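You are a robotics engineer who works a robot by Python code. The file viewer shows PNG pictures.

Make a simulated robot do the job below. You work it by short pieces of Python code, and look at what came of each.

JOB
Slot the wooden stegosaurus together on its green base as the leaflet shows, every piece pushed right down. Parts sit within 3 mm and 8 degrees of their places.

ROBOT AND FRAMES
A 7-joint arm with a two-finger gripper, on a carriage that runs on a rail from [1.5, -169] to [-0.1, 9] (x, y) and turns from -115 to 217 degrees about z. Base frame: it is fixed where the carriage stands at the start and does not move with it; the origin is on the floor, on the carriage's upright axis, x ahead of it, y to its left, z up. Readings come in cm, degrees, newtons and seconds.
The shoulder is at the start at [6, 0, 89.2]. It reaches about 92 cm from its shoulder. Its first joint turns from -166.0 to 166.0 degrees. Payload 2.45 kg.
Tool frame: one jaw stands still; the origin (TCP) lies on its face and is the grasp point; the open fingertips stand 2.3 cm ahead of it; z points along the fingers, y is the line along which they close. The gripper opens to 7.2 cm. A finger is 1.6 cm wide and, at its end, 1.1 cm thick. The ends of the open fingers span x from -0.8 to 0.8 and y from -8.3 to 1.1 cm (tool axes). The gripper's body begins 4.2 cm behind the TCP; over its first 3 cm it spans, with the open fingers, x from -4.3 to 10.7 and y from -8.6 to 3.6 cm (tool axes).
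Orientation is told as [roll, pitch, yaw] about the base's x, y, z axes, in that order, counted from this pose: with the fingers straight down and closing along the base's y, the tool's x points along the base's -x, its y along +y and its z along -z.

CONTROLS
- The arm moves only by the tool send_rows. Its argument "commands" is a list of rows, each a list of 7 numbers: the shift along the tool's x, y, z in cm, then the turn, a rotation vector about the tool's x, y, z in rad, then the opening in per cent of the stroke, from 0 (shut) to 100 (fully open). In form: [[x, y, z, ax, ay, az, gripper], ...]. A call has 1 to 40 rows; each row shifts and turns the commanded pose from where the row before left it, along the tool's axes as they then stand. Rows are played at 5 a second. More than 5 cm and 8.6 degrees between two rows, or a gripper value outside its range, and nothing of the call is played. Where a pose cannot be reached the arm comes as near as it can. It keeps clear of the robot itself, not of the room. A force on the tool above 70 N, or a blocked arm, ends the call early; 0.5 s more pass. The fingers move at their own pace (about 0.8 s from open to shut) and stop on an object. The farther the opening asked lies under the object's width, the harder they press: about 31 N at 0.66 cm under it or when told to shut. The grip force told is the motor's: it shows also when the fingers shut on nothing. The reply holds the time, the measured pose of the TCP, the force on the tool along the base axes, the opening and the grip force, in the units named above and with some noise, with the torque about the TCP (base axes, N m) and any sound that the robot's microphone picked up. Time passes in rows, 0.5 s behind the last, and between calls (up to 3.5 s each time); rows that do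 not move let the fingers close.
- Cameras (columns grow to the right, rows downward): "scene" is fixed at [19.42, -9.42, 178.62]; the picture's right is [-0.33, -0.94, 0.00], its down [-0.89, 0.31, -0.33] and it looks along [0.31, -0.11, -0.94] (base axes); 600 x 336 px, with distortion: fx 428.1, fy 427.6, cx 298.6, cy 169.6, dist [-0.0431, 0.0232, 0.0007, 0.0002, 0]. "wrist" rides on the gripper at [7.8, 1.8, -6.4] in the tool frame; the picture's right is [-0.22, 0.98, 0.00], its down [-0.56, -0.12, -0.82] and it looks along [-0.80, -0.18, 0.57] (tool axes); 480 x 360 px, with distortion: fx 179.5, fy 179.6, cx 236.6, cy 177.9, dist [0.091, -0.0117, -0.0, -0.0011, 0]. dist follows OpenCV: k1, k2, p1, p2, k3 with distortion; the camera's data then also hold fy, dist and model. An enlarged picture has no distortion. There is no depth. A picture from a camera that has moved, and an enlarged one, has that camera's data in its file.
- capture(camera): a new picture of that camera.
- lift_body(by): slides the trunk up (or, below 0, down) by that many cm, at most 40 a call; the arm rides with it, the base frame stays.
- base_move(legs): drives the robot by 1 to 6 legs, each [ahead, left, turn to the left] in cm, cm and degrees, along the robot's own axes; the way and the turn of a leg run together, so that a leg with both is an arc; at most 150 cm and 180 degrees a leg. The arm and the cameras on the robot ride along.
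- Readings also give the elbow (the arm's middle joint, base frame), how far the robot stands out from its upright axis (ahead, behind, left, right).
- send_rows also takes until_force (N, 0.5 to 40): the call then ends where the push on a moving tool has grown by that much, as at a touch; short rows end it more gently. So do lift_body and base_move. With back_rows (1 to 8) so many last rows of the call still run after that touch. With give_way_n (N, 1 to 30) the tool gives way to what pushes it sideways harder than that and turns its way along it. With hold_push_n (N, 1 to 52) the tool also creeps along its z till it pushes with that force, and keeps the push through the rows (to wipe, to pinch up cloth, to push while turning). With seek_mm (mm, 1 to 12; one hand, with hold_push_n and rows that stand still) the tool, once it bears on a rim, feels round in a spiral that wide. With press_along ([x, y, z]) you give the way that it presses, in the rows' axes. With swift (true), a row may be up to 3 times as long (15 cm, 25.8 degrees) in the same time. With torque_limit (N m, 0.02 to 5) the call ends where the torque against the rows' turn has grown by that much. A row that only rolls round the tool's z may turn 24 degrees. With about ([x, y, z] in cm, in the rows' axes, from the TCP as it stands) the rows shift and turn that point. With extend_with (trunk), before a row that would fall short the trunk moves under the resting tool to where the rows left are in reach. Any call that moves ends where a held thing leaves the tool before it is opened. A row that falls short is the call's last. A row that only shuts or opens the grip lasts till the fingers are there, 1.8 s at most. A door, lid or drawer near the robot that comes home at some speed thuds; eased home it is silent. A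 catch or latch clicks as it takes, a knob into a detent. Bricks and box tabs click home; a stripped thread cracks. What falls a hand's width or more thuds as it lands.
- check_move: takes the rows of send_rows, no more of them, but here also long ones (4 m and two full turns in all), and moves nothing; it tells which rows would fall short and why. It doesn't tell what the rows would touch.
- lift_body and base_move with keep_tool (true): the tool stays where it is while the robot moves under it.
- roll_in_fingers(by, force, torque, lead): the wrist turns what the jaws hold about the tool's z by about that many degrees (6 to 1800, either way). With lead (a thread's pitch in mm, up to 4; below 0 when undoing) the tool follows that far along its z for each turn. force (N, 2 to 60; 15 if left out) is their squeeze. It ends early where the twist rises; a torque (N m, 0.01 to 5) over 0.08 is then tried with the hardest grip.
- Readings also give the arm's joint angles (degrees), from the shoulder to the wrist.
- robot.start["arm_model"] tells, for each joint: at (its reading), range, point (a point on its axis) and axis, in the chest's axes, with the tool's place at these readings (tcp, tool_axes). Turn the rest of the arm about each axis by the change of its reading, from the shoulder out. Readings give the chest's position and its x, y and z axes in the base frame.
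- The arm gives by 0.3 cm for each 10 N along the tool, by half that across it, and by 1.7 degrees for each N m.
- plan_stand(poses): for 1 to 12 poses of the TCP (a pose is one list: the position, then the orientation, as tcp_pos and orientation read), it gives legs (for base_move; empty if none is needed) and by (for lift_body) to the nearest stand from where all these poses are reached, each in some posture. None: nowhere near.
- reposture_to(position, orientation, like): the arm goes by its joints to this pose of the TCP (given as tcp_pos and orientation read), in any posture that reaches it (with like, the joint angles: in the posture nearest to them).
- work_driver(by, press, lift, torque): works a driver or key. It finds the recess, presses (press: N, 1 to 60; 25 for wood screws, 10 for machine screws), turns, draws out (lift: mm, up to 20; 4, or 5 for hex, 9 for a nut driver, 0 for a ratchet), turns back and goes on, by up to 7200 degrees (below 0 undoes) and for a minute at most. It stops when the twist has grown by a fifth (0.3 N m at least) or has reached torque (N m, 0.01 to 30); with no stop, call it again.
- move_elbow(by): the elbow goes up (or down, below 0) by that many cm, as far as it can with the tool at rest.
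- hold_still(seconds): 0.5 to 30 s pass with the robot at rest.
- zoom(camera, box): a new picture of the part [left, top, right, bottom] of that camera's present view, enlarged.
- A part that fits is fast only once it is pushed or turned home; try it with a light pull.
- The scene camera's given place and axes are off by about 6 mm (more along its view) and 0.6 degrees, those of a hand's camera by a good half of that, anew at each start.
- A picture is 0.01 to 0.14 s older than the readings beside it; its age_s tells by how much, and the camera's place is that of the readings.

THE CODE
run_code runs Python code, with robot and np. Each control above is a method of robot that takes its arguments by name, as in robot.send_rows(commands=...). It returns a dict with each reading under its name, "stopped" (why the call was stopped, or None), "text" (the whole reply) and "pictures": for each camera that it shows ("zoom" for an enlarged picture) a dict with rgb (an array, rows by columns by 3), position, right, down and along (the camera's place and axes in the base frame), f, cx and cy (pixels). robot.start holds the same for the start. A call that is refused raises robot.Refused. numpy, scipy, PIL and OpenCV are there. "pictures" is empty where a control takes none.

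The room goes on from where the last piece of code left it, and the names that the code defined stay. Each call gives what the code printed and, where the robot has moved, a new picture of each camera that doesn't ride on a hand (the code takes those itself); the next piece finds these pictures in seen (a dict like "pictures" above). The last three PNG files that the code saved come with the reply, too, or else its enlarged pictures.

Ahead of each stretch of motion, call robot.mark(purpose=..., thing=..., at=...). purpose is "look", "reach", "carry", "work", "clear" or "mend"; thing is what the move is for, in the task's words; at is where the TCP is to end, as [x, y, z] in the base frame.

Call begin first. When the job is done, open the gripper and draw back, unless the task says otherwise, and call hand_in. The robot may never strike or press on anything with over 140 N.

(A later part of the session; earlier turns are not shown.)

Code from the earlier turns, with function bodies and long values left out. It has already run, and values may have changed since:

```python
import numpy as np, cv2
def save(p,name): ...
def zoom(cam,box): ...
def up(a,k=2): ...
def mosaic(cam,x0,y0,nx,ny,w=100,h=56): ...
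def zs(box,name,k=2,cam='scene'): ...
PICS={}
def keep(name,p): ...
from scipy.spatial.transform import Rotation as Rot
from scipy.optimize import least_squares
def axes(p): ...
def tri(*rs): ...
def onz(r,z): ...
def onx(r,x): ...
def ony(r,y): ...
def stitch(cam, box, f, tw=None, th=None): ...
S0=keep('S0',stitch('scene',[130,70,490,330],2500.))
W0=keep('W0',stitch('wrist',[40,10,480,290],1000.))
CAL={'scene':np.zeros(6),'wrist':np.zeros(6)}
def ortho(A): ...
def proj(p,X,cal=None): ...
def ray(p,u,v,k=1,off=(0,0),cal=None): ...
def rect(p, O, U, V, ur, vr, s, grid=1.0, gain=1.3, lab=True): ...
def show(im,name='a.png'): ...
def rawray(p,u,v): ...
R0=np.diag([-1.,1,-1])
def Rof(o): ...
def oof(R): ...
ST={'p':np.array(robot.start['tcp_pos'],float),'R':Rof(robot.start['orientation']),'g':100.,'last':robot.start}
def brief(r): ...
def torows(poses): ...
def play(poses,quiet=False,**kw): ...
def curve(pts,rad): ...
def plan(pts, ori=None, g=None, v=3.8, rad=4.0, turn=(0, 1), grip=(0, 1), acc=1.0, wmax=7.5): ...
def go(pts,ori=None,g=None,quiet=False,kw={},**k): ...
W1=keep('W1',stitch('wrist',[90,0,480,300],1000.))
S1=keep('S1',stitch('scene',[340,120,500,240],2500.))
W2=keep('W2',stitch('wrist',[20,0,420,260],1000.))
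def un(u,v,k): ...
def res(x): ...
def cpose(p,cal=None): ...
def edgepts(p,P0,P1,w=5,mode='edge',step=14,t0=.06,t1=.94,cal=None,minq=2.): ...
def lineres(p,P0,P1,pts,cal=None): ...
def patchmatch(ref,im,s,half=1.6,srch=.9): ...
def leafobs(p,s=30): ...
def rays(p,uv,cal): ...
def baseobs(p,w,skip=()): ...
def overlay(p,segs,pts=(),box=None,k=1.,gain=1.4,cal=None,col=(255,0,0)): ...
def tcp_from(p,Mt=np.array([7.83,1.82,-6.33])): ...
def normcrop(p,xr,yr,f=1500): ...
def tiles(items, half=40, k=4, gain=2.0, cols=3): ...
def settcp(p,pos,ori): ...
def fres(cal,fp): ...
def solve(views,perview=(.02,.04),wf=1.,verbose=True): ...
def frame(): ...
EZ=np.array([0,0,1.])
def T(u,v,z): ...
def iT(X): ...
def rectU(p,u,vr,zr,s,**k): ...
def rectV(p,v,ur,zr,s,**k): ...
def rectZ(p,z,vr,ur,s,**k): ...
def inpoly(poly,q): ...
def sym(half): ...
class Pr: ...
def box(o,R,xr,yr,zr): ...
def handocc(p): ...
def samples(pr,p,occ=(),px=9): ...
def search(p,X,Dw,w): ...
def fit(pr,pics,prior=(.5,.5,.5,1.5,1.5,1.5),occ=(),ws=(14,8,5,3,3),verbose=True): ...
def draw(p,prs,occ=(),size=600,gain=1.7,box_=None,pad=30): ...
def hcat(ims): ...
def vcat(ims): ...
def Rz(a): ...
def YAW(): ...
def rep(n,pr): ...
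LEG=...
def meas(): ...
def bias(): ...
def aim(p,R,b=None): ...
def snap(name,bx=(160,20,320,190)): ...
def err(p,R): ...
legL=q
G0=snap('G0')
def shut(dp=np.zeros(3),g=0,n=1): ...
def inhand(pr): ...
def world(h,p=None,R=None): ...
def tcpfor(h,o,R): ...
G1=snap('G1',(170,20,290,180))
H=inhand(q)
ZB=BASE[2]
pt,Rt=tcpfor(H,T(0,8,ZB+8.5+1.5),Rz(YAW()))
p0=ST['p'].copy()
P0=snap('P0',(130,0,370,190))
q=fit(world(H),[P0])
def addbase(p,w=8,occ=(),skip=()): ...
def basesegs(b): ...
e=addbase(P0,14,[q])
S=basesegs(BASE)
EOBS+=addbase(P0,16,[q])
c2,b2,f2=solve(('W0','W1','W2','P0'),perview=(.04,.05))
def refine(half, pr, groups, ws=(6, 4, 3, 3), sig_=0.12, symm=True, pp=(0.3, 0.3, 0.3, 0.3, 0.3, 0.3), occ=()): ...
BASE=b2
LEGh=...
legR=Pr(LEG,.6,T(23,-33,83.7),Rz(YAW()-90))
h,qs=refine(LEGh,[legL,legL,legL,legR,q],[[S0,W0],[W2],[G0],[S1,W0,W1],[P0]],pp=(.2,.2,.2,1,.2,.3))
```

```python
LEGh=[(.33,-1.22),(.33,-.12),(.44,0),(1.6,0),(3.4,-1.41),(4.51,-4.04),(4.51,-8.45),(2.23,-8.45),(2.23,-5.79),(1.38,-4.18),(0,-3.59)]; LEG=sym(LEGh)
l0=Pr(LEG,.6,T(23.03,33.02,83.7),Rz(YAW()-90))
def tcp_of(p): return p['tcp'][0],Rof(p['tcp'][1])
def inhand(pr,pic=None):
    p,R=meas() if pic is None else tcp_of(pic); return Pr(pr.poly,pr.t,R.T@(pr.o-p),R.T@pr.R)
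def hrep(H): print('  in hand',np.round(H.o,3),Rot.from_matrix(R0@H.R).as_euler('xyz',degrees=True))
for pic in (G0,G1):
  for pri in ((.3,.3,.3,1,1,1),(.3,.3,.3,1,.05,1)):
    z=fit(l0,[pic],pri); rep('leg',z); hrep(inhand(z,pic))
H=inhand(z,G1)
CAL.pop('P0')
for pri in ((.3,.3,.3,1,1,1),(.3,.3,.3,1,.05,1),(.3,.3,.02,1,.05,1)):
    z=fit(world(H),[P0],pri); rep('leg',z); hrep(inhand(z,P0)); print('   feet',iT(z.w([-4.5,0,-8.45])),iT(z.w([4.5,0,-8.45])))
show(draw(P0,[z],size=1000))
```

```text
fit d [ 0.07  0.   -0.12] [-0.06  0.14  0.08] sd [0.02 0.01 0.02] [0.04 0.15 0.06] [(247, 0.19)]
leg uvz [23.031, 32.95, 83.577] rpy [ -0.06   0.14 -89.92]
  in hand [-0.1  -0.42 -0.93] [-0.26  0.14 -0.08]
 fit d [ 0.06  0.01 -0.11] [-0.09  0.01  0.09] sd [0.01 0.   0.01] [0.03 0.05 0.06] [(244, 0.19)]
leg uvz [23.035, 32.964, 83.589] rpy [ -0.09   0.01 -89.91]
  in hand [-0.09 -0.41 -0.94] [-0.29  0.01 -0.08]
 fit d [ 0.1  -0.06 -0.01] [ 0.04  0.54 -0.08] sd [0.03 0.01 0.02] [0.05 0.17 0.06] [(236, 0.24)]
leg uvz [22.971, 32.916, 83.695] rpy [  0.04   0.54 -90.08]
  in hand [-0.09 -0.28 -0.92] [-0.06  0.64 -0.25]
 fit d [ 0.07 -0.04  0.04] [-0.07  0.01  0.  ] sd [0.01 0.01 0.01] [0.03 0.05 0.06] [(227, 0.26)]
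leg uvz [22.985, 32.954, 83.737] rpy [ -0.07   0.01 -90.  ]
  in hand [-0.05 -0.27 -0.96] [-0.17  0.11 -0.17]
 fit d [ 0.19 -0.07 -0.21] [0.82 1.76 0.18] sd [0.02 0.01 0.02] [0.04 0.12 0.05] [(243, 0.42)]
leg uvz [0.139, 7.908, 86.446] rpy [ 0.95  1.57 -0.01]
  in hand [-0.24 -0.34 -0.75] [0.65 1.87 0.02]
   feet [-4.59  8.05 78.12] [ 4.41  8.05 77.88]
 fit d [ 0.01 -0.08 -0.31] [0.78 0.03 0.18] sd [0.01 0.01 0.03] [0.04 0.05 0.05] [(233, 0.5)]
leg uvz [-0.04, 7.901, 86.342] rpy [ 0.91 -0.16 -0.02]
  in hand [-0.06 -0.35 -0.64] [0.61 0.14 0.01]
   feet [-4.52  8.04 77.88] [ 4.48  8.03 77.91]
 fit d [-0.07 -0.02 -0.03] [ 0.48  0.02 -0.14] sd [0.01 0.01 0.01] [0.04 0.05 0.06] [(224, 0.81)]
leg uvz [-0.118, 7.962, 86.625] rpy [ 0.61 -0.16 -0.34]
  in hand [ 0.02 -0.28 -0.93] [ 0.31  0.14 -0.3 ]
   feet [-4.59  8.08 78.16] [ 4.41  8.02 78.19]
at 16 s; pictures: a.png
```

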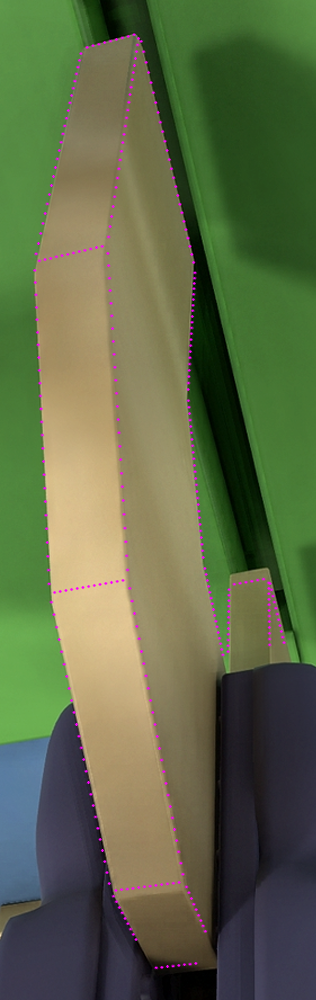

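```python
H=Pr(LEG,.6,[-0.06,-0.32,-0.78],R0@Rot.from_euler('xyz',[.5,.3,-.1],degrees=True).as_matrix())
z=world(H); print('feet',iT(z.w([-4.5,0,-8.5])),iT(z.w([4.5,0,-8.5])))
U_,V_=frame()[1:]
pt,Rt=tcpfor(H,T(-0.08,8,ZB+8.5),Rz(YAW())); print(pt,oof(Rt),ST['p'],oof(ST['R']))
bp,bR=bias(); b=(bp*[1,1,0]*.7,np.eye(3))
p1,R1=aim(pt+.5*EZ,Rt,b); p2,_=aim(pt-.5*EZ,Rt,b)
ps=[(ST['p']*.5+p1*.5,R1,0),(p1,R1,0)]+[(p1+(p2-p1)*t,R1,0) for t in (.25,.5,.75,1)]
r=play(ps,until_force=5); err(pt,Rt)
P1=snap('P1',(150,0,300,170)); show(draw(P1,[world(H)],size=900,box_=[0,0,2000,2000]))
```

```text
feet [-4.54  8.06 77.98] [ 4.46  8.04 77.98]
[ 37.95 -14.35  84.45] [-0.5  -0.3   0.54] [ 38.08 -14.4   85.77] [ 0.16 -0.37  0.57]
t 17.7 tcp [38.16, -14.51, 83.88] ori [-0.5, -0.2, 0.4] F [-0.1, 0.5, -0.2] M [0.04, -0.06, -0.01] w 0.6 ff 30.1 stop None
   | joints allow a turn about the tool's z of: [350.0, -190.0]
  err pos [ 0.21 -0.16 -0.57] rot [-0.    0.1  -0.14]
at 18 s; pictures: scene, a.png
```

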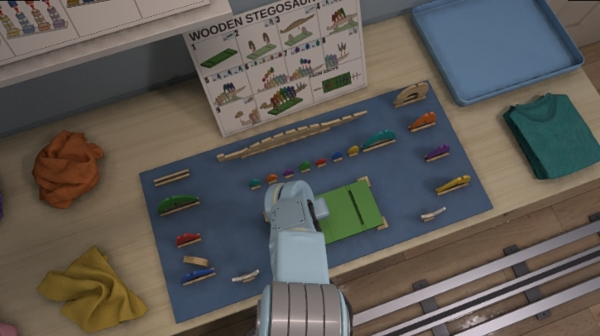

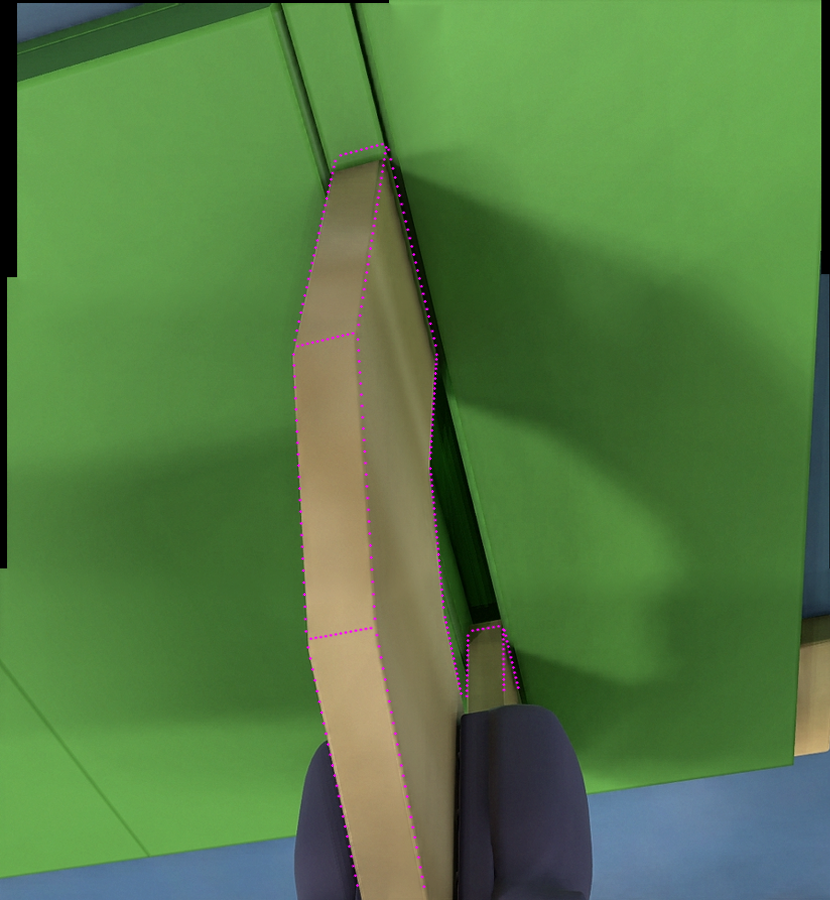

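```python
def locate(p,occ=(),ws=(20,8,4),skip=()):
    # how far the hand really is from its reading, from the base's edges (x,y,z only + small turn)
    key=p['id']; CAL[key]=np.zeros(6); S=basesegs(BASE); A=p['_A']
    for w in ws:
        e=addbase(p,w,occ,skip)
        def res(x):
            cal=dict(CAL);cal[key]=np.r_[A@x[:3],x[3:]]
            r=np.concatenate([lineres(p,*S[k],pts,cal) for _,k,pts in e])/max(.7,w/4)
            return np.r_[np.sign(r)*np.sqrt(2*np.log1p(r*r/2))*.5,x[:3]/.15,x[3:]/np.radians(.1)]
        x=least_squares(res,np.r_[A.T@CAL[key][:3],CAL[key][3:]]).x; CAL[key]=np.r_[A@x[:3],x[3:]]
    print(' true-reading',np.round(x[:3],3),np.degrees(A.T@x[3:]),{k:(len(pts),round(float(np.median(abs(lineres(p,*S[k],pts)))),1)) for _,k,pts in e}); CAL.pop(key); return x[:3]
locate(P0,[z]); locate(P1,[world(H)],skip=('eLn','eLf'))
robot.mark(purpose='work',thing='press the front leg piece home',at=(pt-1.2*EZ).tolist())
p=ST['p'].copy()
r=play([(p-EZ*.2*(i+1),ST['R'],0) for i in range(7)],until_force=15); err(pt,Rt)
```

```text
true-reading [ 0.08 -0.01  0.  ] [0.01 0.03 0.03] {'far': (26, 0.1), 'near': (14, 0.1), 'left': (33, 0.1), 'mid': (28, 0.2), 'eLn': (2, 0.1)}
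 true-reading [-0.14  0.12 -0.04] [-0.   -0.03  0.08] {'far': (18, 0.3), 'near': (18, 0.2), 'left': (27, 0.1), 'mid': (13, 0.2)}
t 19.6 tcp [37.92, -14.32, 83.41] ori [-0.7, 0.0, 0.4] F [0.2, 0.4, 0.4] M [0.02, 0.0, -0.04] w 0.6 ff 30.9 stop stopped in row 7: the force on the tool changed by as much as was asked; the commanded pose now lies on the row's line, as far along as the tool got
   | joints allow a turn about the tool's z of: [350.0, -190.0]
   | stopped in row 7: the force on the tool changed by as much as was asked; the commanded pose now lies on the row's line, as far along as the tool got
  err pos [-0.03  0.03 -1.04] rot [-0.2   0.3  -0.14]
at 20 s; pictures: scene
```

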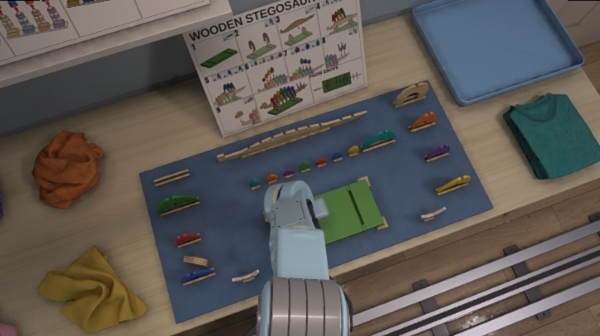

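```python
print(ST['last']['text'])
# commanded pose after the stop: on the line, at the height reached
ST['p']=np.array([p[0],p[1],ST['last']['tcp_pos'][2]]); ST['R']=R1
P2=snap('P2',(150,0,300,170)); d2=locate(P2,[world(H)],skip=('eLn','eLf'))
r=robot.send_rows(commands=[[0,0,0,0,0,0,0]]*5,hold_push_n=25); ST['last']=r; brief(r)
P3=snap('P3',(150,0,300,170)); d3=locate(P3,[world(H)],skip=('eLn','eLf'))
print(P2['tcp'][0]+d2,P3['tcp'][0]+d3)
show(hcat([normcrop(p,(-.32,.1),(-.95,.0),900) for p in (P1,P2,P3)]))
```

```text
time: 19.6
tcp_pos: [37.92, -14.32, 83.41]
orientation: [-0.7, 0.0, 0.4]
ft_force: [0.2, 0.4, 0.4]
moment: [0.02, 0.0, -0.04]
gripper_width: 0.6
finger_force: 30.9
joint angles: [43.5, 17.2, 22.9, 132.6, -23.2, 37.1, -19.8]
elbow: [18.41, -9.64, 126.87]
joints allow a turn about the tool's z of: [350.0, -190.0]
trunk travel left (down, up): [-37.6, 21.4]
robot x, y, heading: [0.01, -0.24, 0.1]
stands out: [43.7, 22.8, 30.1, 190.1]
chest position: [0.05, -0.04, 89.21]
chest axes: [[1.0, 0.0, 0.0], [0.0, 1.0, 0.0], [0.0, 0.0, 1.0]]
stopped in row 7: the force on the tool changed by as much as was asked; the commanded pose now lies on the row's line, as far along as the tool got
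 true-reading [ 0.13 -0.03 -0.09] [-0.   -0.02  0.03] {'far': (15, 0.1), 'near': (21, 0.2), 'left': (19, 0.1), 'mid': (12, 0.1)}
t 20.7 tcp [37.93, -14.31, 83.37] ori [-0.9, -0.1, 0.2] F [-1.7, 0.8, 23.1] M [-0.03, 0.13, -0.01] w 0.6 ff 30.1 stop None
   | mean force: [-1.04, 0.98, 20.86]
   | joints allow a turn about the tool's z of: [350.0, -190.0]
 true-reading [ 0.13 -0.03 -0.09] [-0.02 -0.03  0.07] {'far': (15, 0.2), 'near': (21, 0.4), 'left': (18, 0.1), 'mid': (12, 0.2)}
[ 38.05 -14.35  83.32] [ 38.06 -14.34  83.28]
at 21 s; pictures: scene, a.png
```

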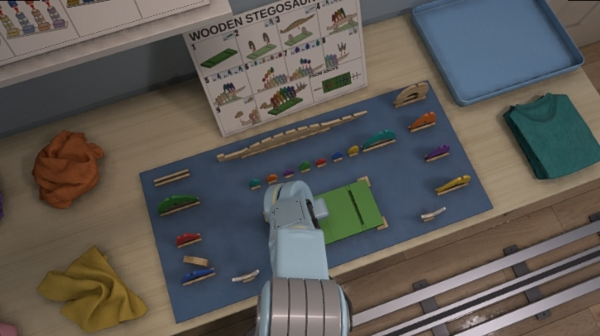

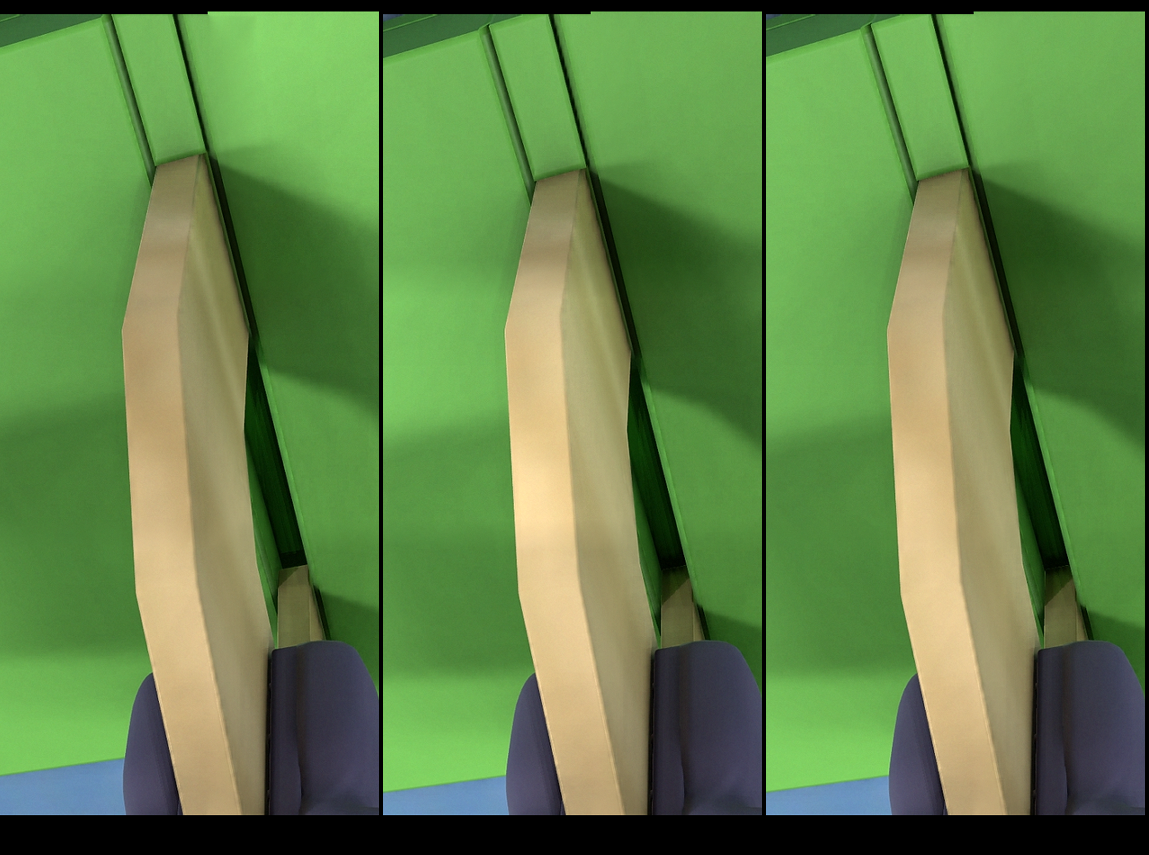

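```python
def rel(rows,quiet=False,**kw):
    r=robot.send_rows(commands=rows,**kw); ST['last']=r; ST['g']=rows[-1][6]
    if not quiet: brief(r)
    return r
r=rel([[0,0,-.45,0,0,0,0],[0,0,-.4,0,0,0,0],[0,0,0,0,0,0,0],[0,0,0,0,0,0,0],[0,0,0,0,0,0,0]])
P4=snap('P4',(150,0,300,170)); d4=locate(P4,[world(H)],skip=('eLn','eLf')); print(P4['tcp'][0]+d4)
```

```text
t 21.8 tcp [37.87, -14.32, 83.45] ori [-0.7, 0.0, 0.5] F [0.1, -0.6, -0.8] M [0.0, 0.0, -0.02] w 0.6 ff 31.1 stop None
   | mean force: [0.43, -0.29, -0.15]
   | joints allow a turn about the tool's z of: [350.0, -190.0]
 true-reading [ 0.13 -0.02 -0.02] [-0.02 -0.06  0.02] {'far': (16, 0.5), 'near': (16, 0.4), 'left': (22, 0.3), 'mid': (12, 0.5)}
[ 38.   -14.34  83.43]
at 22 s; pictures: scene, 242_zoom.png, 243_zoom.png, 244_zoom.png
```

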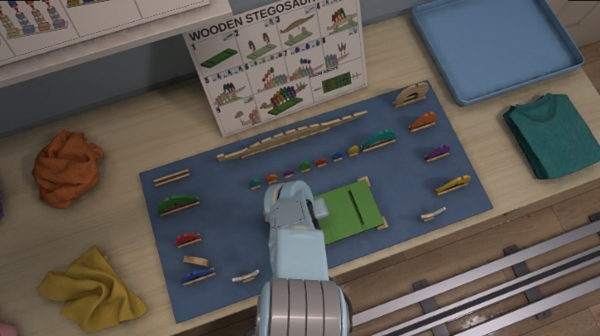

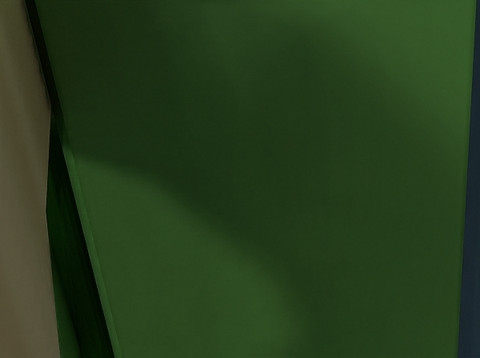

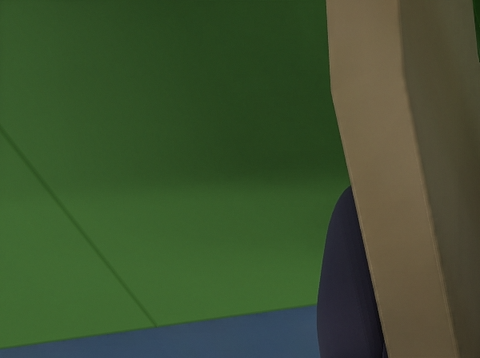

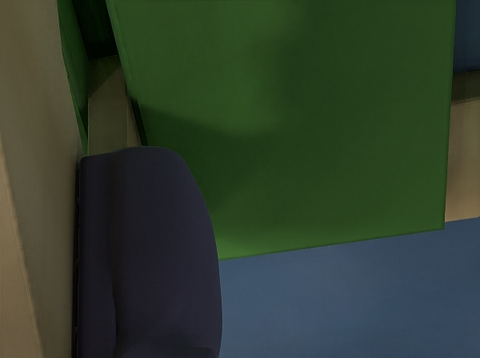

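```python
show(np.zeros((8,8,3),np.uint8))
READ={p['id']:p['tcp'] for p in (W0,W1,W2,P0,P1,G0)}
CMD={'W0':([22.33,-36.97,104.8],[0,0,0]),'W1':([42,-12,96.5],[0,0,-50]),'W2':([62.4,10.3,88],[0,0,-90]),'P0':([38.08,-14.4,85.77],[.16,-.37,.57]),'P1':(p,oof(R1))}
print(CMD['P1'])
CAL['P1']=np.r_[P1['_A']@np.array([-.14,.12,-.04]),0,0,0]
EOBS+=addbase(P1,4,[world(H,*tcp_of(P1))],skip=('eLn','eLf')); CAL.pop('P1')
vs=('W0','W1','W2','P0','P1')
sols={}
for mode in ('read','cmdpos','cmd'):
    for k in vs: settcp(PICS[k],(READ if mode=='read' else CMD)[k][0],(CMD if mode=='cmd' else READ)[k][1])
    print('-----',mode); sols[mode]=solve(vs,perview=(.06,.1))
```

```text
(array([ 38.01, -14.34,  83.95]), array([-0.5 , -0.3 ,  0.54]))
----- read
scene [ 0.35  0.16 -0.54] [-0.4  -0.26 -0.  ]
wrist [ 0.03 -0.37 -0.44] [-0.4   0.18 -0.04]
W0 [-0.03 -0.    0.01] [-0.06 -0.05 -0.01]
W1 [-0.   -0.01 -0.03] [-0.08 -0.09 -0.01]
W2 [0.   0.03 0.03] [-0.01  0.04  0.04]
P0 [-0.01  0.09  0.1 ] [0.06 0.02 0.01]
P1 [ 0.06 -0.08 -0.08] [ 0.    0.1  -0.03]
mount [ 8.38  1.98 -6.27] sd [0.02 0.04 0.04] [0.06 0.08 0.06] base [ 38.18 -22.69  76.74   0.01   6.    13.01   8.     4.55] yaw 0.4044824184684155 [0.04 0.04 0.07] finger [0.76 0.1  2.3 ] cost 35.182705290806375
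{} [ 0.63  0.36 -2.76  0.42  1.62 -0.1   1.53 -0.26 -2.63 -0.96  1.62  0.58 -0.16  0.1   0.24 -0.28 -0.12 -0.01]
----- cmdpos
scene [ 0.35  0.15 -0.61] [-0.41 -0.3  -0.03]
wrist [ 0.03 -0.37 -0.45] [-0.42  0.2  -0.04]
W0 [-0.01  0.01 -0.03] [-0.06 -0.01  0.01]
W1 [ 0.   -0.04 -0.01] [-0.05 -0.08 -0.  ]
W2 [-0.01  0.04  0.02] [-0.02  0.01  0.02]
P0 [0.01 0.03 0.  ] [0.09 0.03 0.  ]
P1 [ 0.   -0.02  0.05] [-0.05  0.07 -0.04]
mount [ 8.39  1.97 -6.27] sd [0.02 0.04 0.04] [0.06 0.08 0.06] base [ 38.17 -22.62  76.81   0.01   6.    13.01   8.     4.55] yaw 0.4351537358008739 [0.04 0.04 0.07] finger [0.76 0.1  2.3 ] cost 30.523811941885185
{} [ 0.57  0.26 -2.76  0.36  1.64 -0.1   1.52 -0.31 -2.61 -0.96  1.64  0.62 -0.15  0.16  0.26 -0.23 -0.11  0.04]
----- cmd
scene [ 0.36  0.2  -0.57] [-0.37 -0.29  0.02]
wrist [ 0.04 -0.38 -0.42] [-0.46  0.12 -0.03]
W0 [-0.01 -0.01 -0.03] [-0.05  0.02  0.02]
W1 [-0.01 -0.04  0.01] [-0.04  0.08 -0.16]
W2 [-0.03  0.06 -0.03] [-0.17 -0.09 -0.02]
P0 [0.02 0.03 0.03] [ 0.17 -0.02  0.15]
P1 [-0.   -0.02  0.07] [0.   0.   0.03]
mount [ 8.37  1.99 -6.25] sd [0.02 0.04 0.04] [0.06 0.08 0.06] base [ 38.19 -22.65  76.78   0.01   6.    13.     8.     4.55] yaw 0.3989671361690257 [0.04 0.04 0.07] finger [0.76 0.1  2.3 ] cost 37.25496546007275
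{} [ 0.51  0.48 -2.83  0.48  1.69 -0.09  1.51 -0.27 -2.58 -1.    1.8   0.5  -0.14  0.08  0.26 -0.31 -0.1  -0.04]
at 22 s; pictures: a.png
```

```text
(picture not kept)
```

```python
for k in vs: settcp(PICS[k],CMD[k][0],READ[k][1])
c,BASE,FPAR=sols['cmdpos']; CAL.update(c); ZB=BASE[2]; U_,V_=frame()[1:]; VIEWS=list(vs)
d4=locate(P4,[world(H)],skip=('eLn','eLf')); print(P4['tcp'][0]+d4); d2=locate(P2,[world(H)],skip=('eLn','eLf')); print(P2['tcp'][0]+d2)
ST['p']=np.array([38.01,-14.34,(P4['tcp'][0]+d4)[2]]); ST['R']=R1
def meas(): return ST['p'].copy(),Rof(ST['last']['orientation'])
def snap(name,bx=(160,20,320,190)):
    p=stitch('wrist',list(bx),1000.); r=ST['last']; settcp(p,ST['p'].copy(),r['orientation']); p['w']=r['gripper_width']; p['id']=name; p['read']=np.array(r['tcp_pos']); return keep(name,p)
legR=fit(Pr(LEG,.6,T(23,-33,83.75),Rz(YAW()-90)),[S0,S1,W0,W1],(.3,.3,.3,.3,.2,.3)); rep('legR',legR)
q=fit(Pr(LEG,.6,T(23,33,83.75),Rz(YAW()-90)),[S0,W0,W2],(.3,.3,.3,.3,.2,.3)); rep('legL',q)
settcp(G0,[61.40,10.55,82.79],G0['tcp'][1]); q=fit(q,[G0],(.3,.3,.3,.3,.2,.3)); rep('legL G0',q)
p=ST['p'].copy()
r=play([(p-.25*EZ,R1,0),(p-.45*EZ,R1,0),(p-.45*EZ,R1,0)])
show(hcat([draw(x,[legR],size=400) for x in (S1,W0)]))
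```

```text
true-reading [0.16 0.02 0.05] [-0.01 -0.06 -0.  ] {'far': (16, 0.4), 'near': (21, 0.4), 'left': (21, 0.3), 'mid': (12, 0.4)}
[ 38.03 -14.3   83.5 ]
 true-reading [ 0.16  0.   -0.02] [-0.   -0.02  0.01] {'far': (15, 0.0), 'near': (21, 0.2), 'left': (18, 0.0), 'mid': (12, 0.1)}
[ 38.08 -14.32  83.39]
 fit d [0.07 0.06 0.02] [0.2  0.04 0.03] sd [0.02 0.02 0.03] [0.19 0.16 0.16] [(87, 0.18), (73, 0.31), (20, 0.18)]
legR uvz [23.056, -33.065, 83.773] rpy [  0.2    0.04 -89.97]
 fit d [-0.04  0.03  0.04] [-0.21 -0.15  0.01] sd [0.01 0.   0.01] [0.03 0.07 0.04] [(86, 0.28), (103, 0.32), (296, 0.39)]
legL uvz [23.032, 33.037, 83.791] rpy [ -0.21  -0.15 -89.99]
 fit d [ 0.12  0.04 -0.05] [0.16 0.13 0.11] sd [0.02 0.01 0.01] [0.04 0.12 0.06] [(244, 0.19)]
legL G0 uvz [23.071, 32.92, 83.741] rpy [ -0.05  -0.02 -89.88]
t 22.5 tcp [37.98, -14.33, 83.22] ori [-0.8, 0.0, 0.4] F [-1.4, 1.0, 12.5] M [-0.01, 0.01, -0.01] w 0.6 ff 30.1 stop None
   | joints allow a turn about the tool's z of: [350.0, -190.0]
Traceback (most recent call last):
  File "code35", line 14, in <module>
    show(hcat([draw(x,[legR],size=400) for x in (S1,W0)]))
               ~~~~^^^^^^^^^^^^^^^^^^^
  File "code23", line 88, in draw
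    b=box_ if box_ is not None else [*(P.min(0)-pad),*(P.max(0)+pad)]
                                       ~~~~~^^^
ValueError: zero-size array to reduction operation minimum which has no identity
at 23 s; pictures: scene
```

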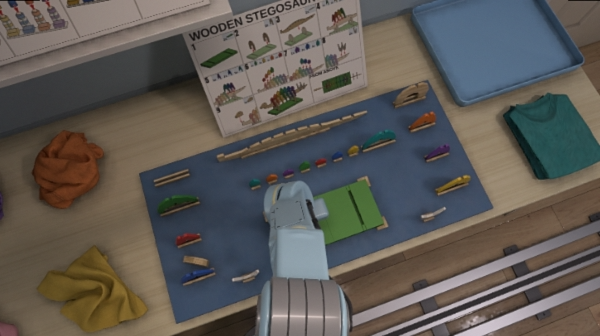

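```python
def release(g=26,up=.3,side=.2):
    p=ST['p']+up*EZ; R=ST['R']; y=R[:,1]
    return [(p,R,ST['g']),(p,R,g),(p+side*y,R,g)]
def chain(pre,pts,ori=None,g=None,**k):
    sv=dict(ST)
    if pre: ST['p'],ST['R'],ST['g']=pre[-1]
    ps=plan(pts,ori,g,**k); ST.update(sv); return list(pre)+ps
def playall(ps,**kw):
    while len(ps)>40: play(ps[:36],quiet=True); ps=ps[36:]
    return play(ps,**kw)
def reach_rows(pre,Pg,Rg,zc,g=26,entry=3.6,m0=.35,m1=.1,turn=(.15,.8),**k):
    p0=pre[-1][0] if pre else ST['p']; y=Rg[:,1]; top=Pg+m0*y; 
    pts=[[p0[0],p0[1],zc],[top[0],top[1],zc],Pg+m0*y+entry*EZ*.6,Pg+m1*y]
    return chain(pre,pts,oof(Rg),g,turn=turn,rad=k.pop('rad',3.),acc=k.pop('acc',.7),**k)
Rg=Rof([0,0,-90+YAW()]); Pg=T(23.056+.3,-33.06,82.85)
robot.mark(purpose='clear',thing='front leg piece',at=(ST['p']+[0,0,.3]).tolist())
r=play(release(),quiet=True)
robot.mark(purpose='reach',thing='hind leg piece',at=Pg.tolist())
ps=reach_rows([],Pg,Rg,90.5); print(len(ps),robot.check_move(commands=torows(ps))['text'])
for a in ps[-9:]: print(iT(a[0]),oof(a[1]))
r=play(ps)
G0=snap('G2',(170,20,290,180)); q=fit(legR,[G0],(.3,.3,.1,.5,.1,.5)); rep('leg',q); hrep(inhand(q)); show(draw(G0,[q],size=700))
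```

```text
24 would fall short: row 17, 18, 19, 20 (row 17: the arm is stretched; short by 0.9 cm and 2.0 degrees; no clear posture reaches the last pose from here; with extend_with the robot looks for a place from which the rows are in reach)
[ 18.41 -23.81  90.5 ] [ -0.03  -0.08 -77.78]
[ 20.02 -26.63  90.5 ] [ -0.01  -0.03 -85.23]
[ 21.64 -29.45  90.5 ] [  0.     0.   -89.56]
[ 23.21 -32.19  90.01] [  0.     0.   -89.56]
[ 23.71 -33.06  87.63] [  0.     0.   -89.56]
[ 23.67 -33.06  85.54] [  0.     0.   -89.56]
[ 23.58 -33.06  84.04] [  0.     0.   -89.56]
[ 23.49 -33.06  83.15] [  0.     0.   -89.56]
[ 23.46 -33.06  82.85] [  0.     0.   -89.56]
t 28.4 tcp [57.87, -48.25, 90.47] ori [0.1, -0.2, -83.1] F [0.2, 0.0, -0.4] M [-0.01, -0.03, -0.01] w 1.91 ff 0.1 stop None
   | out of reach, approached as far as the arm can: row 17 (row 17: the arm is stretched; short by 1.0 cm and 2.0 degrees)
   | joints allow a turn about the tool's z of: [170.0, -170.0]
 fit d [ 0.19 -0.09 -0.12] [ 0.01 -0.01  0.09] sd [0.04 0.01 0.05] [0.14 0.1  0.21] [(51, 0.81)]
leg uvz [22.965, -33.251, 83.651] rpy [  0.21   0.03 -89.88]
  in hand [-0.14 -0.51 -0.8 ] [ 0.09  0.22 -6.34]
at 28 s; pictures: scene, a.png
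```

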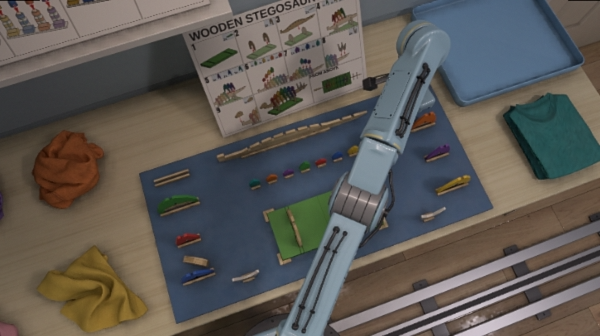

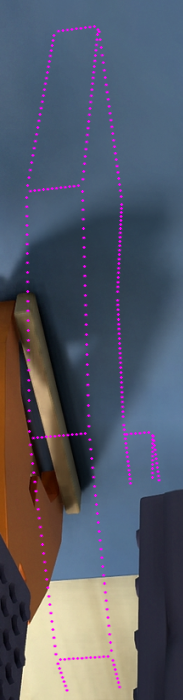

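```python
poses=[list(T(23.4,-33,91.5))+[0,0,-90],list(T(23.4,-33,82.8))+[0,0,-90],list(T(15.4,33,92))+[0,0,-90],list(T(-6.5,23,80))+[0,0,-90],list(T(0,0,84))+[0,0,0]]
print(robot.plan_stand(poses=[[float(x) for x in p] for p in poses])['text'])
r=robot.base_move(legs=[[0,-20,0]],keep_tool=True); ST['last']=r; print(r['text'])
ST['p']=np.array(r['tcp_pos'],float); ST['R']=Rof(r['orientation'])
```

```text
legs: [[0.26, -28.94, 0.0]]
by: 10.0
time: 33.2
tcp_pos: [57.9, -48.41, 90.42]
orientation: [0.1, -0.1, -83.1]
ft_force: [0.4, 0.2, -0.2]
moment: [0.0, 0.01, 0.01]
gripper_width: 1.91
finger_force: 0.1
joint angles: [29.4, 38.0, 1.3, 77.3, -22.4, 76.4, 33.6]
elbow: [30.5, -33.64, 118.73]
trunk travel left (down, up): [-37.6, 21.4]
robot x, y, heading: [0.17, -19.81, 0.0]
stands out: [64.2, 22.8, 50.1, 170.1]
chest position: [0.19, -20.09, 89.27]
chest axes: [[1.0, -0.0015, 0.0], [0.0015, 1.0, -0.0001], [0.0, 0.0001, 1.0]]
at 33 s; pictures: scene
```

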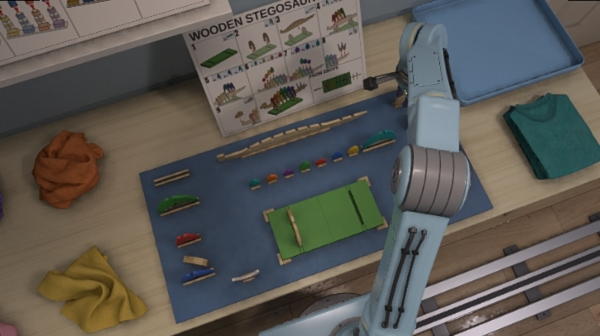

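```python
KF={'P':np.diag([.12**2]*3+[np.radians(.15)**2]*3)}
def skew(a): return np.array([[0,-a[2],a[1]],[a[2],0,-a[0]],[-a[1],a[0],0]])
def kupd(Hm,y,Rm):
    P=KF['P']; K=P@Hm.T@np.linalg.inv(Hm@P@Hm.T+Rm); d=K@y; KF['P']=(np.eye(6)-K@Hm)@P
    ST['p']=ST['p']+d[:3]; ST['R']=Rot.from_rotvec(d[3:]).as_matrix()@ST['R']; return d
def kfix(dp,s=(.04,.04,.05),R=None):
    R=np.eye(3) if R is None else R
    d=kupd(np.c_[R.T,np.zeros((3,3))],R.T@np.asarray(dp),np.diag(np.square(s))); print('  fix',np.round(d[:3],3),np.degrees(d[3:])); return d
def play(poses,quiet=False,check=True,**kw):
    rows=torows(poses)
    if check and np.linalg.norm(poses[-1][0]-ST['p'])>3:
        t=robot.check_move(commands=rows)['text']
        if 'every row is in reach' not in t: raise RuntimeError(t)
    p0=ST['p'].copy(); r=robot.send_rows(commands=rows,**kw); ST['last']=r
    rp,rR=np.array(r['tcp_pos'],float),Rof(r['orientation'])
    if r['stopped'] is None and 'out of reach' not in r['text']:
        ST['p'],ST['R'],ST['g']=np.array(poses[-1][0],float),poses[-1][1],poses[-1][2]
        F=np.eye(6); F[:3,3:]=-skew(ST['p']-p0); KF['P']=F@KF['P']@F.T+np.diag([.004**2]*3+[np.radians(.003)**2]*3)
        if np.linalg.norm(ST['p']-p0)>3 and np.linalg.norm(r['ft_force'])<2.5:
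            kupd(np.eye(6),np.r_[rp-ST['p'],Rot.from_matrix(rR@ST['R'].T).as_rotvec()],np.diag([.12**2]*3+[np.radians(.2)**2]*3))
    else:
        import re
        m=re.search(r'row (\d+)',r['stopped'] or r['text']); i=int(m.group(1))-1 if m else len(poses)-1
        P=np.array([p0]+[q[0] for q in poses]); best=None
        for j in range(len(P)-1):
            d=P[j+1]-P[j]; 
            if d@d<1e-10: continue
            t=np.clip((rp-P[j])@d/(d@d),0,1); x=P[j]+t*d
            if best is None or np.linalg.norm(x-rp)<best[0]: best=(np.linalg.norm(x-rp),x,d/np.linalg.norm(d))
        ST['p'],ST['R'],ST['g']=best[1],poses[i][1],poses[i][2]
        KF['P'][:3,:3]+=np.outer(best[2],best[2])*.15**2; quiet=False
    if not quiet: brief(r); print('   cmd',ST['p'],oof(ST['R']),'uvz',iT(ST['p']))
    return r
y=Rg[:,1]
r=go([Pg+.45*y+7*EZ+[-.6,1.2,0],Pg+.45*y+2*EZ,Pg+.22*y],oof(Rg),26,turn=(0,.5),acc=.7,rad=3)
G0=snap('G2',(170,20,290,180)); q=fit(legR,[G0],(.3,.3,.2,.5,.1,.5),ws=(20,14,8,5,3,3)); rep('leg',q); hrep(inhand(q)); show(draw(G0,[q],size=700))
```

```text
t 35.5 tcp [61.82, -55.51, 82.84] ori [-0.3, 0.1, -89.9] F [-0.4, -0.7, 0.2] M [0.04, 0.01, 0.01] w 1.91 ff 0.0 stop None
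   | joints allow a turn about the tool's z of: [220.0, -220.0]
   cmd [ 61.89 -55.51  82.84] [ -0.12   0.04 -89.69] uvz [ 23.47 -33.07  82.84]
 fit d [ 0.11  0.05 -0.13] [0.06 0.07 0.23] sd [0.02 0.01 0.03] [0.05 0.09 0.06] [(223, 0.46)]
leg uvz [23.103, -33.179, 83.641] rpy [  0.26   0.11 -89.74]
  in hand [-0.11 -0.37 -0.8 ] [0.56 0.01 0.59]
at 35 s; pictures: scene, a.png
```

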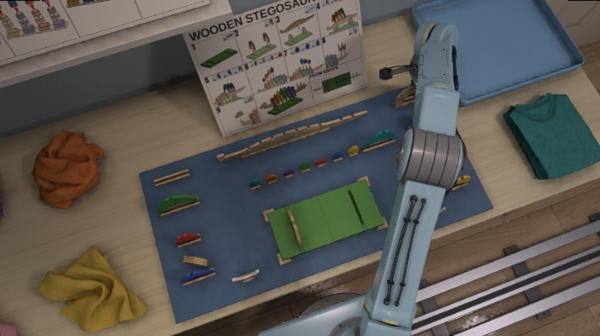

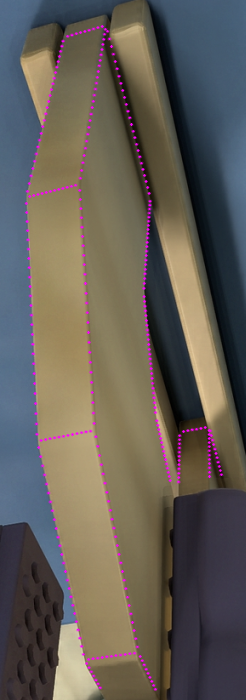

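```python
LEGh=[(.33,-1.22),(.33,-.12),(.44,0),(1.6,0),(3.4,-1.4),(4.5,-4.0),(4.5,-8.7),(2.2,-8.7),(2.2,-5.8),(1.38,-4.18),(0,-3.59)]
lL=Pr(LEG,.6,T(23.04,33.02,83.77),Rz(YAW()-90)); lR=Pr(LEG,.6,T(23.05,-33.05,83.77),Rz(YAW()-90))
G2=G0; G0=PICS['G0']
h,qs=refine(LEGh,[lL,lL,lL,lR,lR],[[S0,W0],[W2],[G0],[S1,W0,W1],[G2]],ws=(14,10,7,5,3,3),pp=(.15,.15,.1,.5,.1,.4))
for z in qs: rep('leg',z)
show(hcat([draw(p,[z],size=1000) for p,z in ((W2,qs[1]),(G0,qs[2]),(G2,qs[4]))]))
```

```text
[(140, 0.25), (165, 0.35), (403, 0.32), (305, 0.29), (116, 0.34), (40, 0.27), (283, 0.54)]
[[0.34, -1.21], [0.34, -0.15], [0.44, 0.0], [1.6, 0.0], [3.41, -1.43], [4.53, -4.16], [4.5, -8.54], [2.12, -8.65], [2.26, -5.97], [1.39, -4.23], [0.0, -3.61]]
leg uvz [23.005, 33.055, 83.85] rpy [  0.62   0.07 -90.03]
leg uvz [23.013, 32.988, 83.729] rpy [ -0.26  -0.04 -89.89]
leg uvz [23.065, 32.887, 83.718] rpy [ -0.11  -0.02 -89.77]
leg uvz [23.037, -33.042, 83.782] rpy [  0.22  -0.01 -89.97]
leg uvz [23.128, -33.195, 83.728] rpy [  0.08   0.13 -89.57]
at 35 s; pictures: a.png
```

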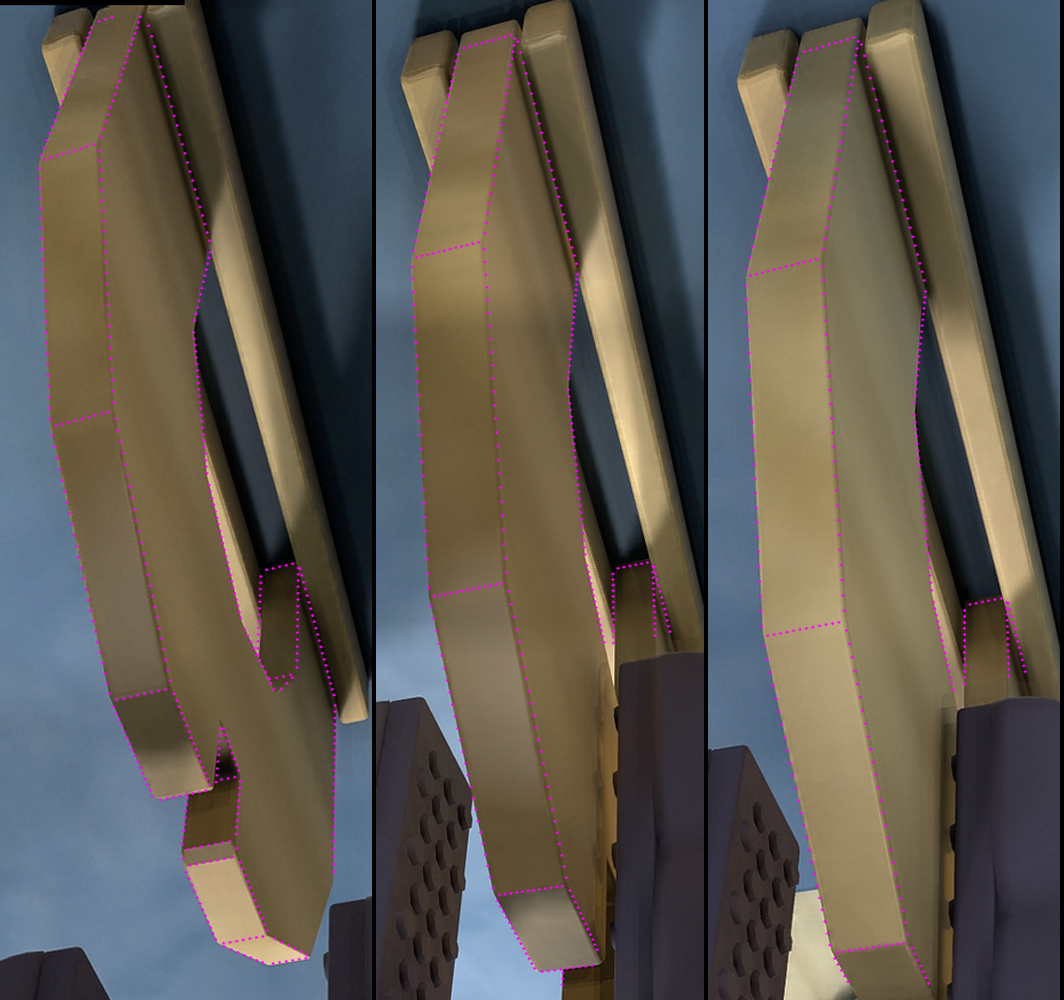

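```python
LEGh=[(.34,-1.21),(.34,-.15),(.44,0),(1.6,0),(3.4,-1.4),(4.5,-4.0),(4.5,-8.9),(2.2,-8.9),(2.2,-5.9),(1.4,-4.2),(0,-3.6)]
lL2=Pr(LEG,.6,T(23.06,32.97,83.77),Rz(YAW()-90)); lR2=Pr(LEG,.6,T(23.1,-33.12,83.77),Rz(YAW()-90))
lP=Pr(LEG,.6,T(-.05,7.95,86.75),Rz(YAW())@Rot.from_euler('x',.5,degrees=True).as_matrix())
h,qs=refine(LEGh,[lL,lL,lL2,lR,lR2,lP],[[S0,W0],[W2],[G0],[S1,W0,W1],[G2],[P0]],ws=(8,7,5,3,3),pp=(.15,.15,.1,.5,.15,.4))
for z in qs: rep('leg',z)
hrep(inhand(qs[2],G0));hrep(inhand(qs[5],P0));hrep(inhand(qs[4],G2))
show(hcat([draw(p,[z],size=800) for p,z in ((W2,qs[1]),(G0,qs[2]),(G2,qs[4]),(P0,qs[5]))]))
```

```text
[(144, 0.45), (171, 0.73), (404, 0.33), (313, 0.31), (123, 0.63), (36, 0.38), (294, 0.62), (301, 0.43)]
[[0.34, -1.21], [0.36, -0.16], [0.44, 0.0], [1.61, 0.0], [3.44, -1.44], [4.57, -4.13], [4.55, -8.96], [2.26, -8.98], [2.24, -5.93], [1.43, -4.28], [0.0, -3.63]]
leg uvz [23.03, 33.028, 83.82] rpy [ -0.43  -0.11 -90.44]
leg uvz [22.986, 32.93, 83.652] rpy [ -0.24  -0.12 -89.93]
leg uvz [23.048, 32.851, 83.697] rpy [ -0.05  -0.12 -89.91]
leg uvz [23.075, -33.05, 83.749] rpy [ -0.09  -0.03 -89.68]
leg uvz [23.107, -33.217, 83.718] rpy [  0.14   0.1  -89.91]
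leg uvz [0.148, 7.936, 86.655] rpy [ 0.44 -0.07  0.16]
  in hand [-0.14 -0.43 -0.91] [-0.25 -0.12 -0.07]
  in hand [-0.18 -0.28 -0.89] [0.14 0.23 0.19]
  in hand [-0.15 -0.37 -0.88] [ 0.44 -0.    0.42]
at 35 s; pictures: a.png
```

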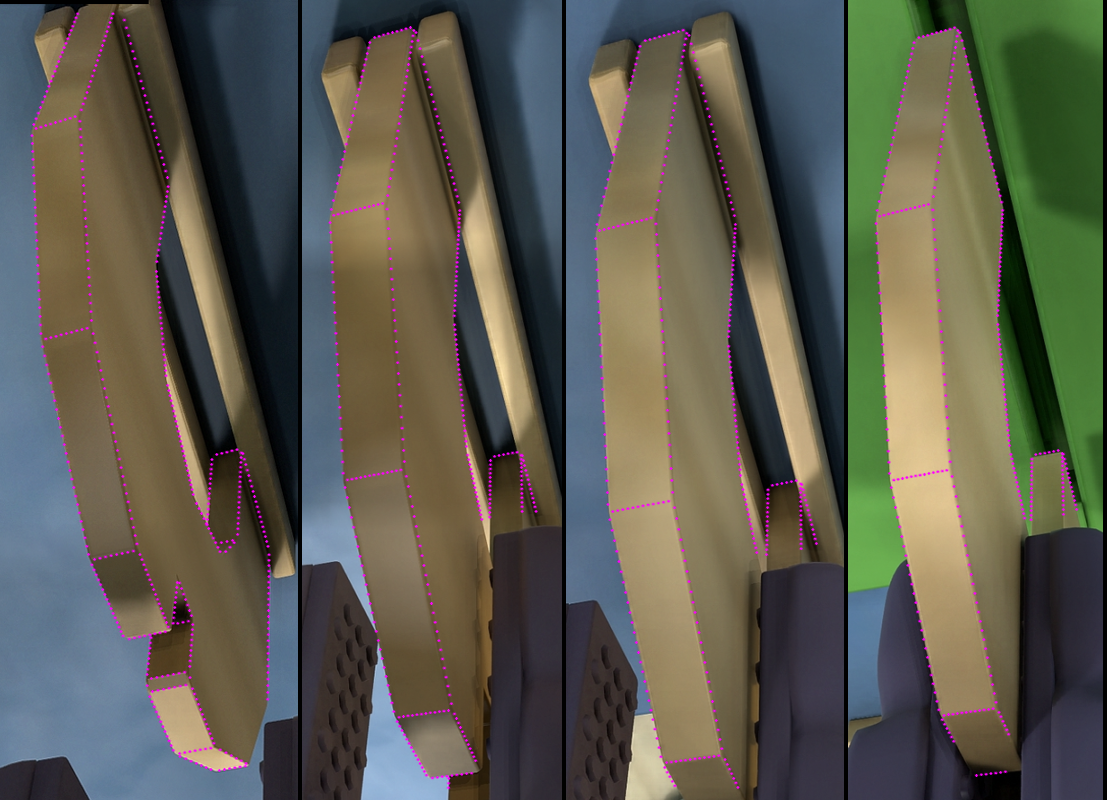

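```python
LEGh=[(.34,-1.21),(.34,-.15),(.44,0),(1.6,0),(3.4,-1.4),(4.5,-4.05),(4.5,-8.8),(2.22,-8.8),(2.22,-5.9),(1.4,-4.22),(0,-3.6)]; LEG=sym(LEGh)
kfix(-.06*U_+.05*V_-.02*EZ,(.04,.04,.05))
r=shut(-.06*y,0,1)
legR=Pr(LEG,.6,T(23.05,-33.05,83.78),Rz(YAW()-90)); H=inhand(legR); hrep(H)
def nominal(H,t=.6):
    # the part lies flat on the fixed jaw once it hangs free
    e=Rot.from_matrix(R0@H.R).as_euler('xyz',degrees=True)
    return Pr(H.poly,H.t,[H.o[0],-H.t/2+.01,H.o[2]],R0@Rot.from_euler('xyz',[0,e[1],0],degrees=True).as_matrix())
H=nominal(H); hrep(H)
pt,Rt=tcpfor(H,T(0,-8,ZB+8.8),Rz(YAW())); print(pt,oof(Rt))
robot.mark(purpose='carry',thing='hind leg piece',at=(pt-1.2*EZ).tolist())
p0=ST['p'].copy()
r=go([p0+[0,0,9.5],[pt[0]+1,pt[1]-1,92.3],pt+1.0*EZ],oof(Rt),0,turn=(.22,.82),rad=3.5,acc=.8)
P5=snap('P5',(130,0,330,170)); q=fit(world(H),[P5],(.1,.3,.1,1,.1,1)); rep('leg',q); hrep(inhand(q)); d=locate(P5,[q]); show(draw(P5,[q],size=800,box_=[0,0,2000,2000]))
print('feet',iT(q.w([-4.5,0,-8.8])+d),iT(q.w([4.5,0,-8.8])+d))
```

```text
fix [-0.05  0.04 -0.01] [ 0.01  0.01 -0.  ]
t 36.4 tcp [61.72, -55.42, 82.83] ori [-0.3, 0.1, -89.9] F [-0.8, -0.6, 0.6] M [-0.01, 0.01, -0.01] w 0.63 ff 30.3 stop None
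   | joints allow a turn about the tool's z of: [220.0, -220.0]
   cmd [ 61.78 -55.47  82.82] [ -0.12   0.04 -89.7 ] uvz [ 23.36 -33.02  82.82]
  in hand [-0.03 -0.32 -0.95] [ 0.3  -0.1   0.33]
  in hand [-0.03 -0.29 -0.95] [ 0.  -0.1  0. ]
[ 38.2  -30.33  84.65] [0.   0.1  0.44]
t 41.9 tcp [38.23, -30.33, 85.61] ori [0.1, 0.2, 0.4] F [-0.8, 0.9, -0.3] M [0.02, -0.02, 0.0] w 0.63 ff 30.2 stop None
   | joints allow a turn about the tool's z of: [350.0, -190.0]
   cmd [ 38.21 -30.33  85.66] [0.01 0.11 0.42] uvz [-0.02 -7.7  85.66]
 fit d [-0.01  0.05 -0.46] [0.08 0.1  0.29] sd [0.02 0.01 0.03] [0.04 0.08 0.05] [(224, 0.53)]
leg uvz [0.005, -7.944, 86.153] rpy [0.18 0.2  0.26]
  in hand [-0.02 -0.24 -0.5 ] [0.08 0.   0.29]
 true-reading [0.07 0.04 0.03] [ 0.03 -0.06 -0.1 ] {'far': (28, 0.1), 'right': (30, 0.4), 'mid': (15, 0.2), 'eRn': (2, 0.5)}
feet [-4.46 -7.9  77.4 ] [ 4.54 -7.86 77.37]
at 42 s; pictures: scene, a.png
```

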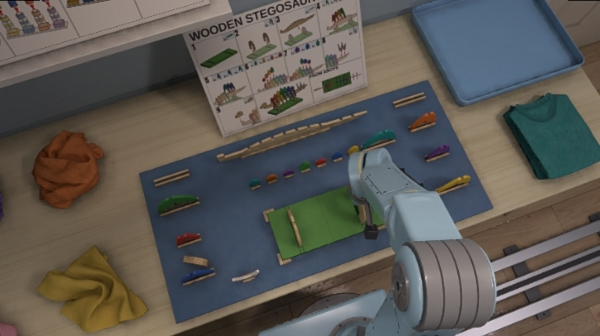

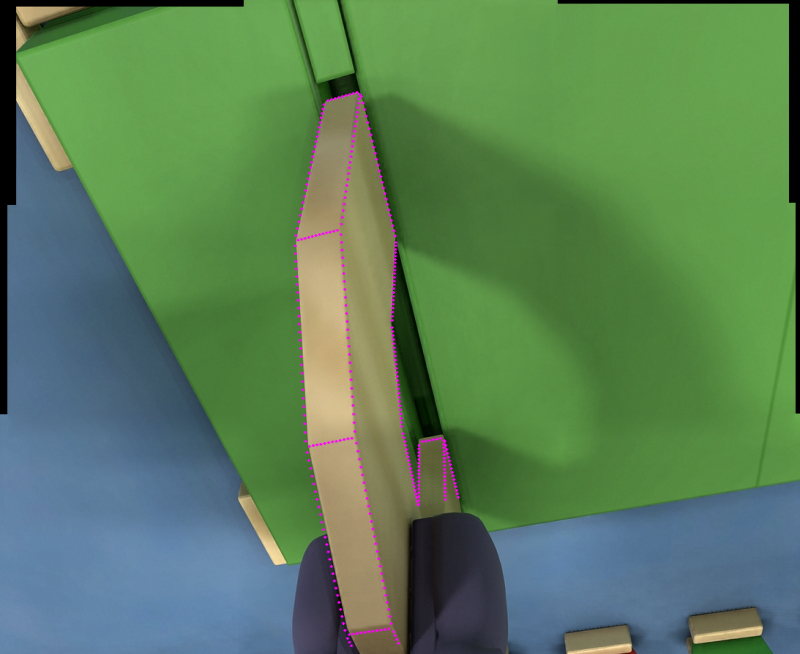

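```python
im=hcat([normcrop(p,(-.30,.06),(-.85,.08),1000) for p in (G0,P0,G2,P5)]); im[::50]=im[::50]//2+60; show(im)
```

```text
at 42 s; pictures: a.png
```

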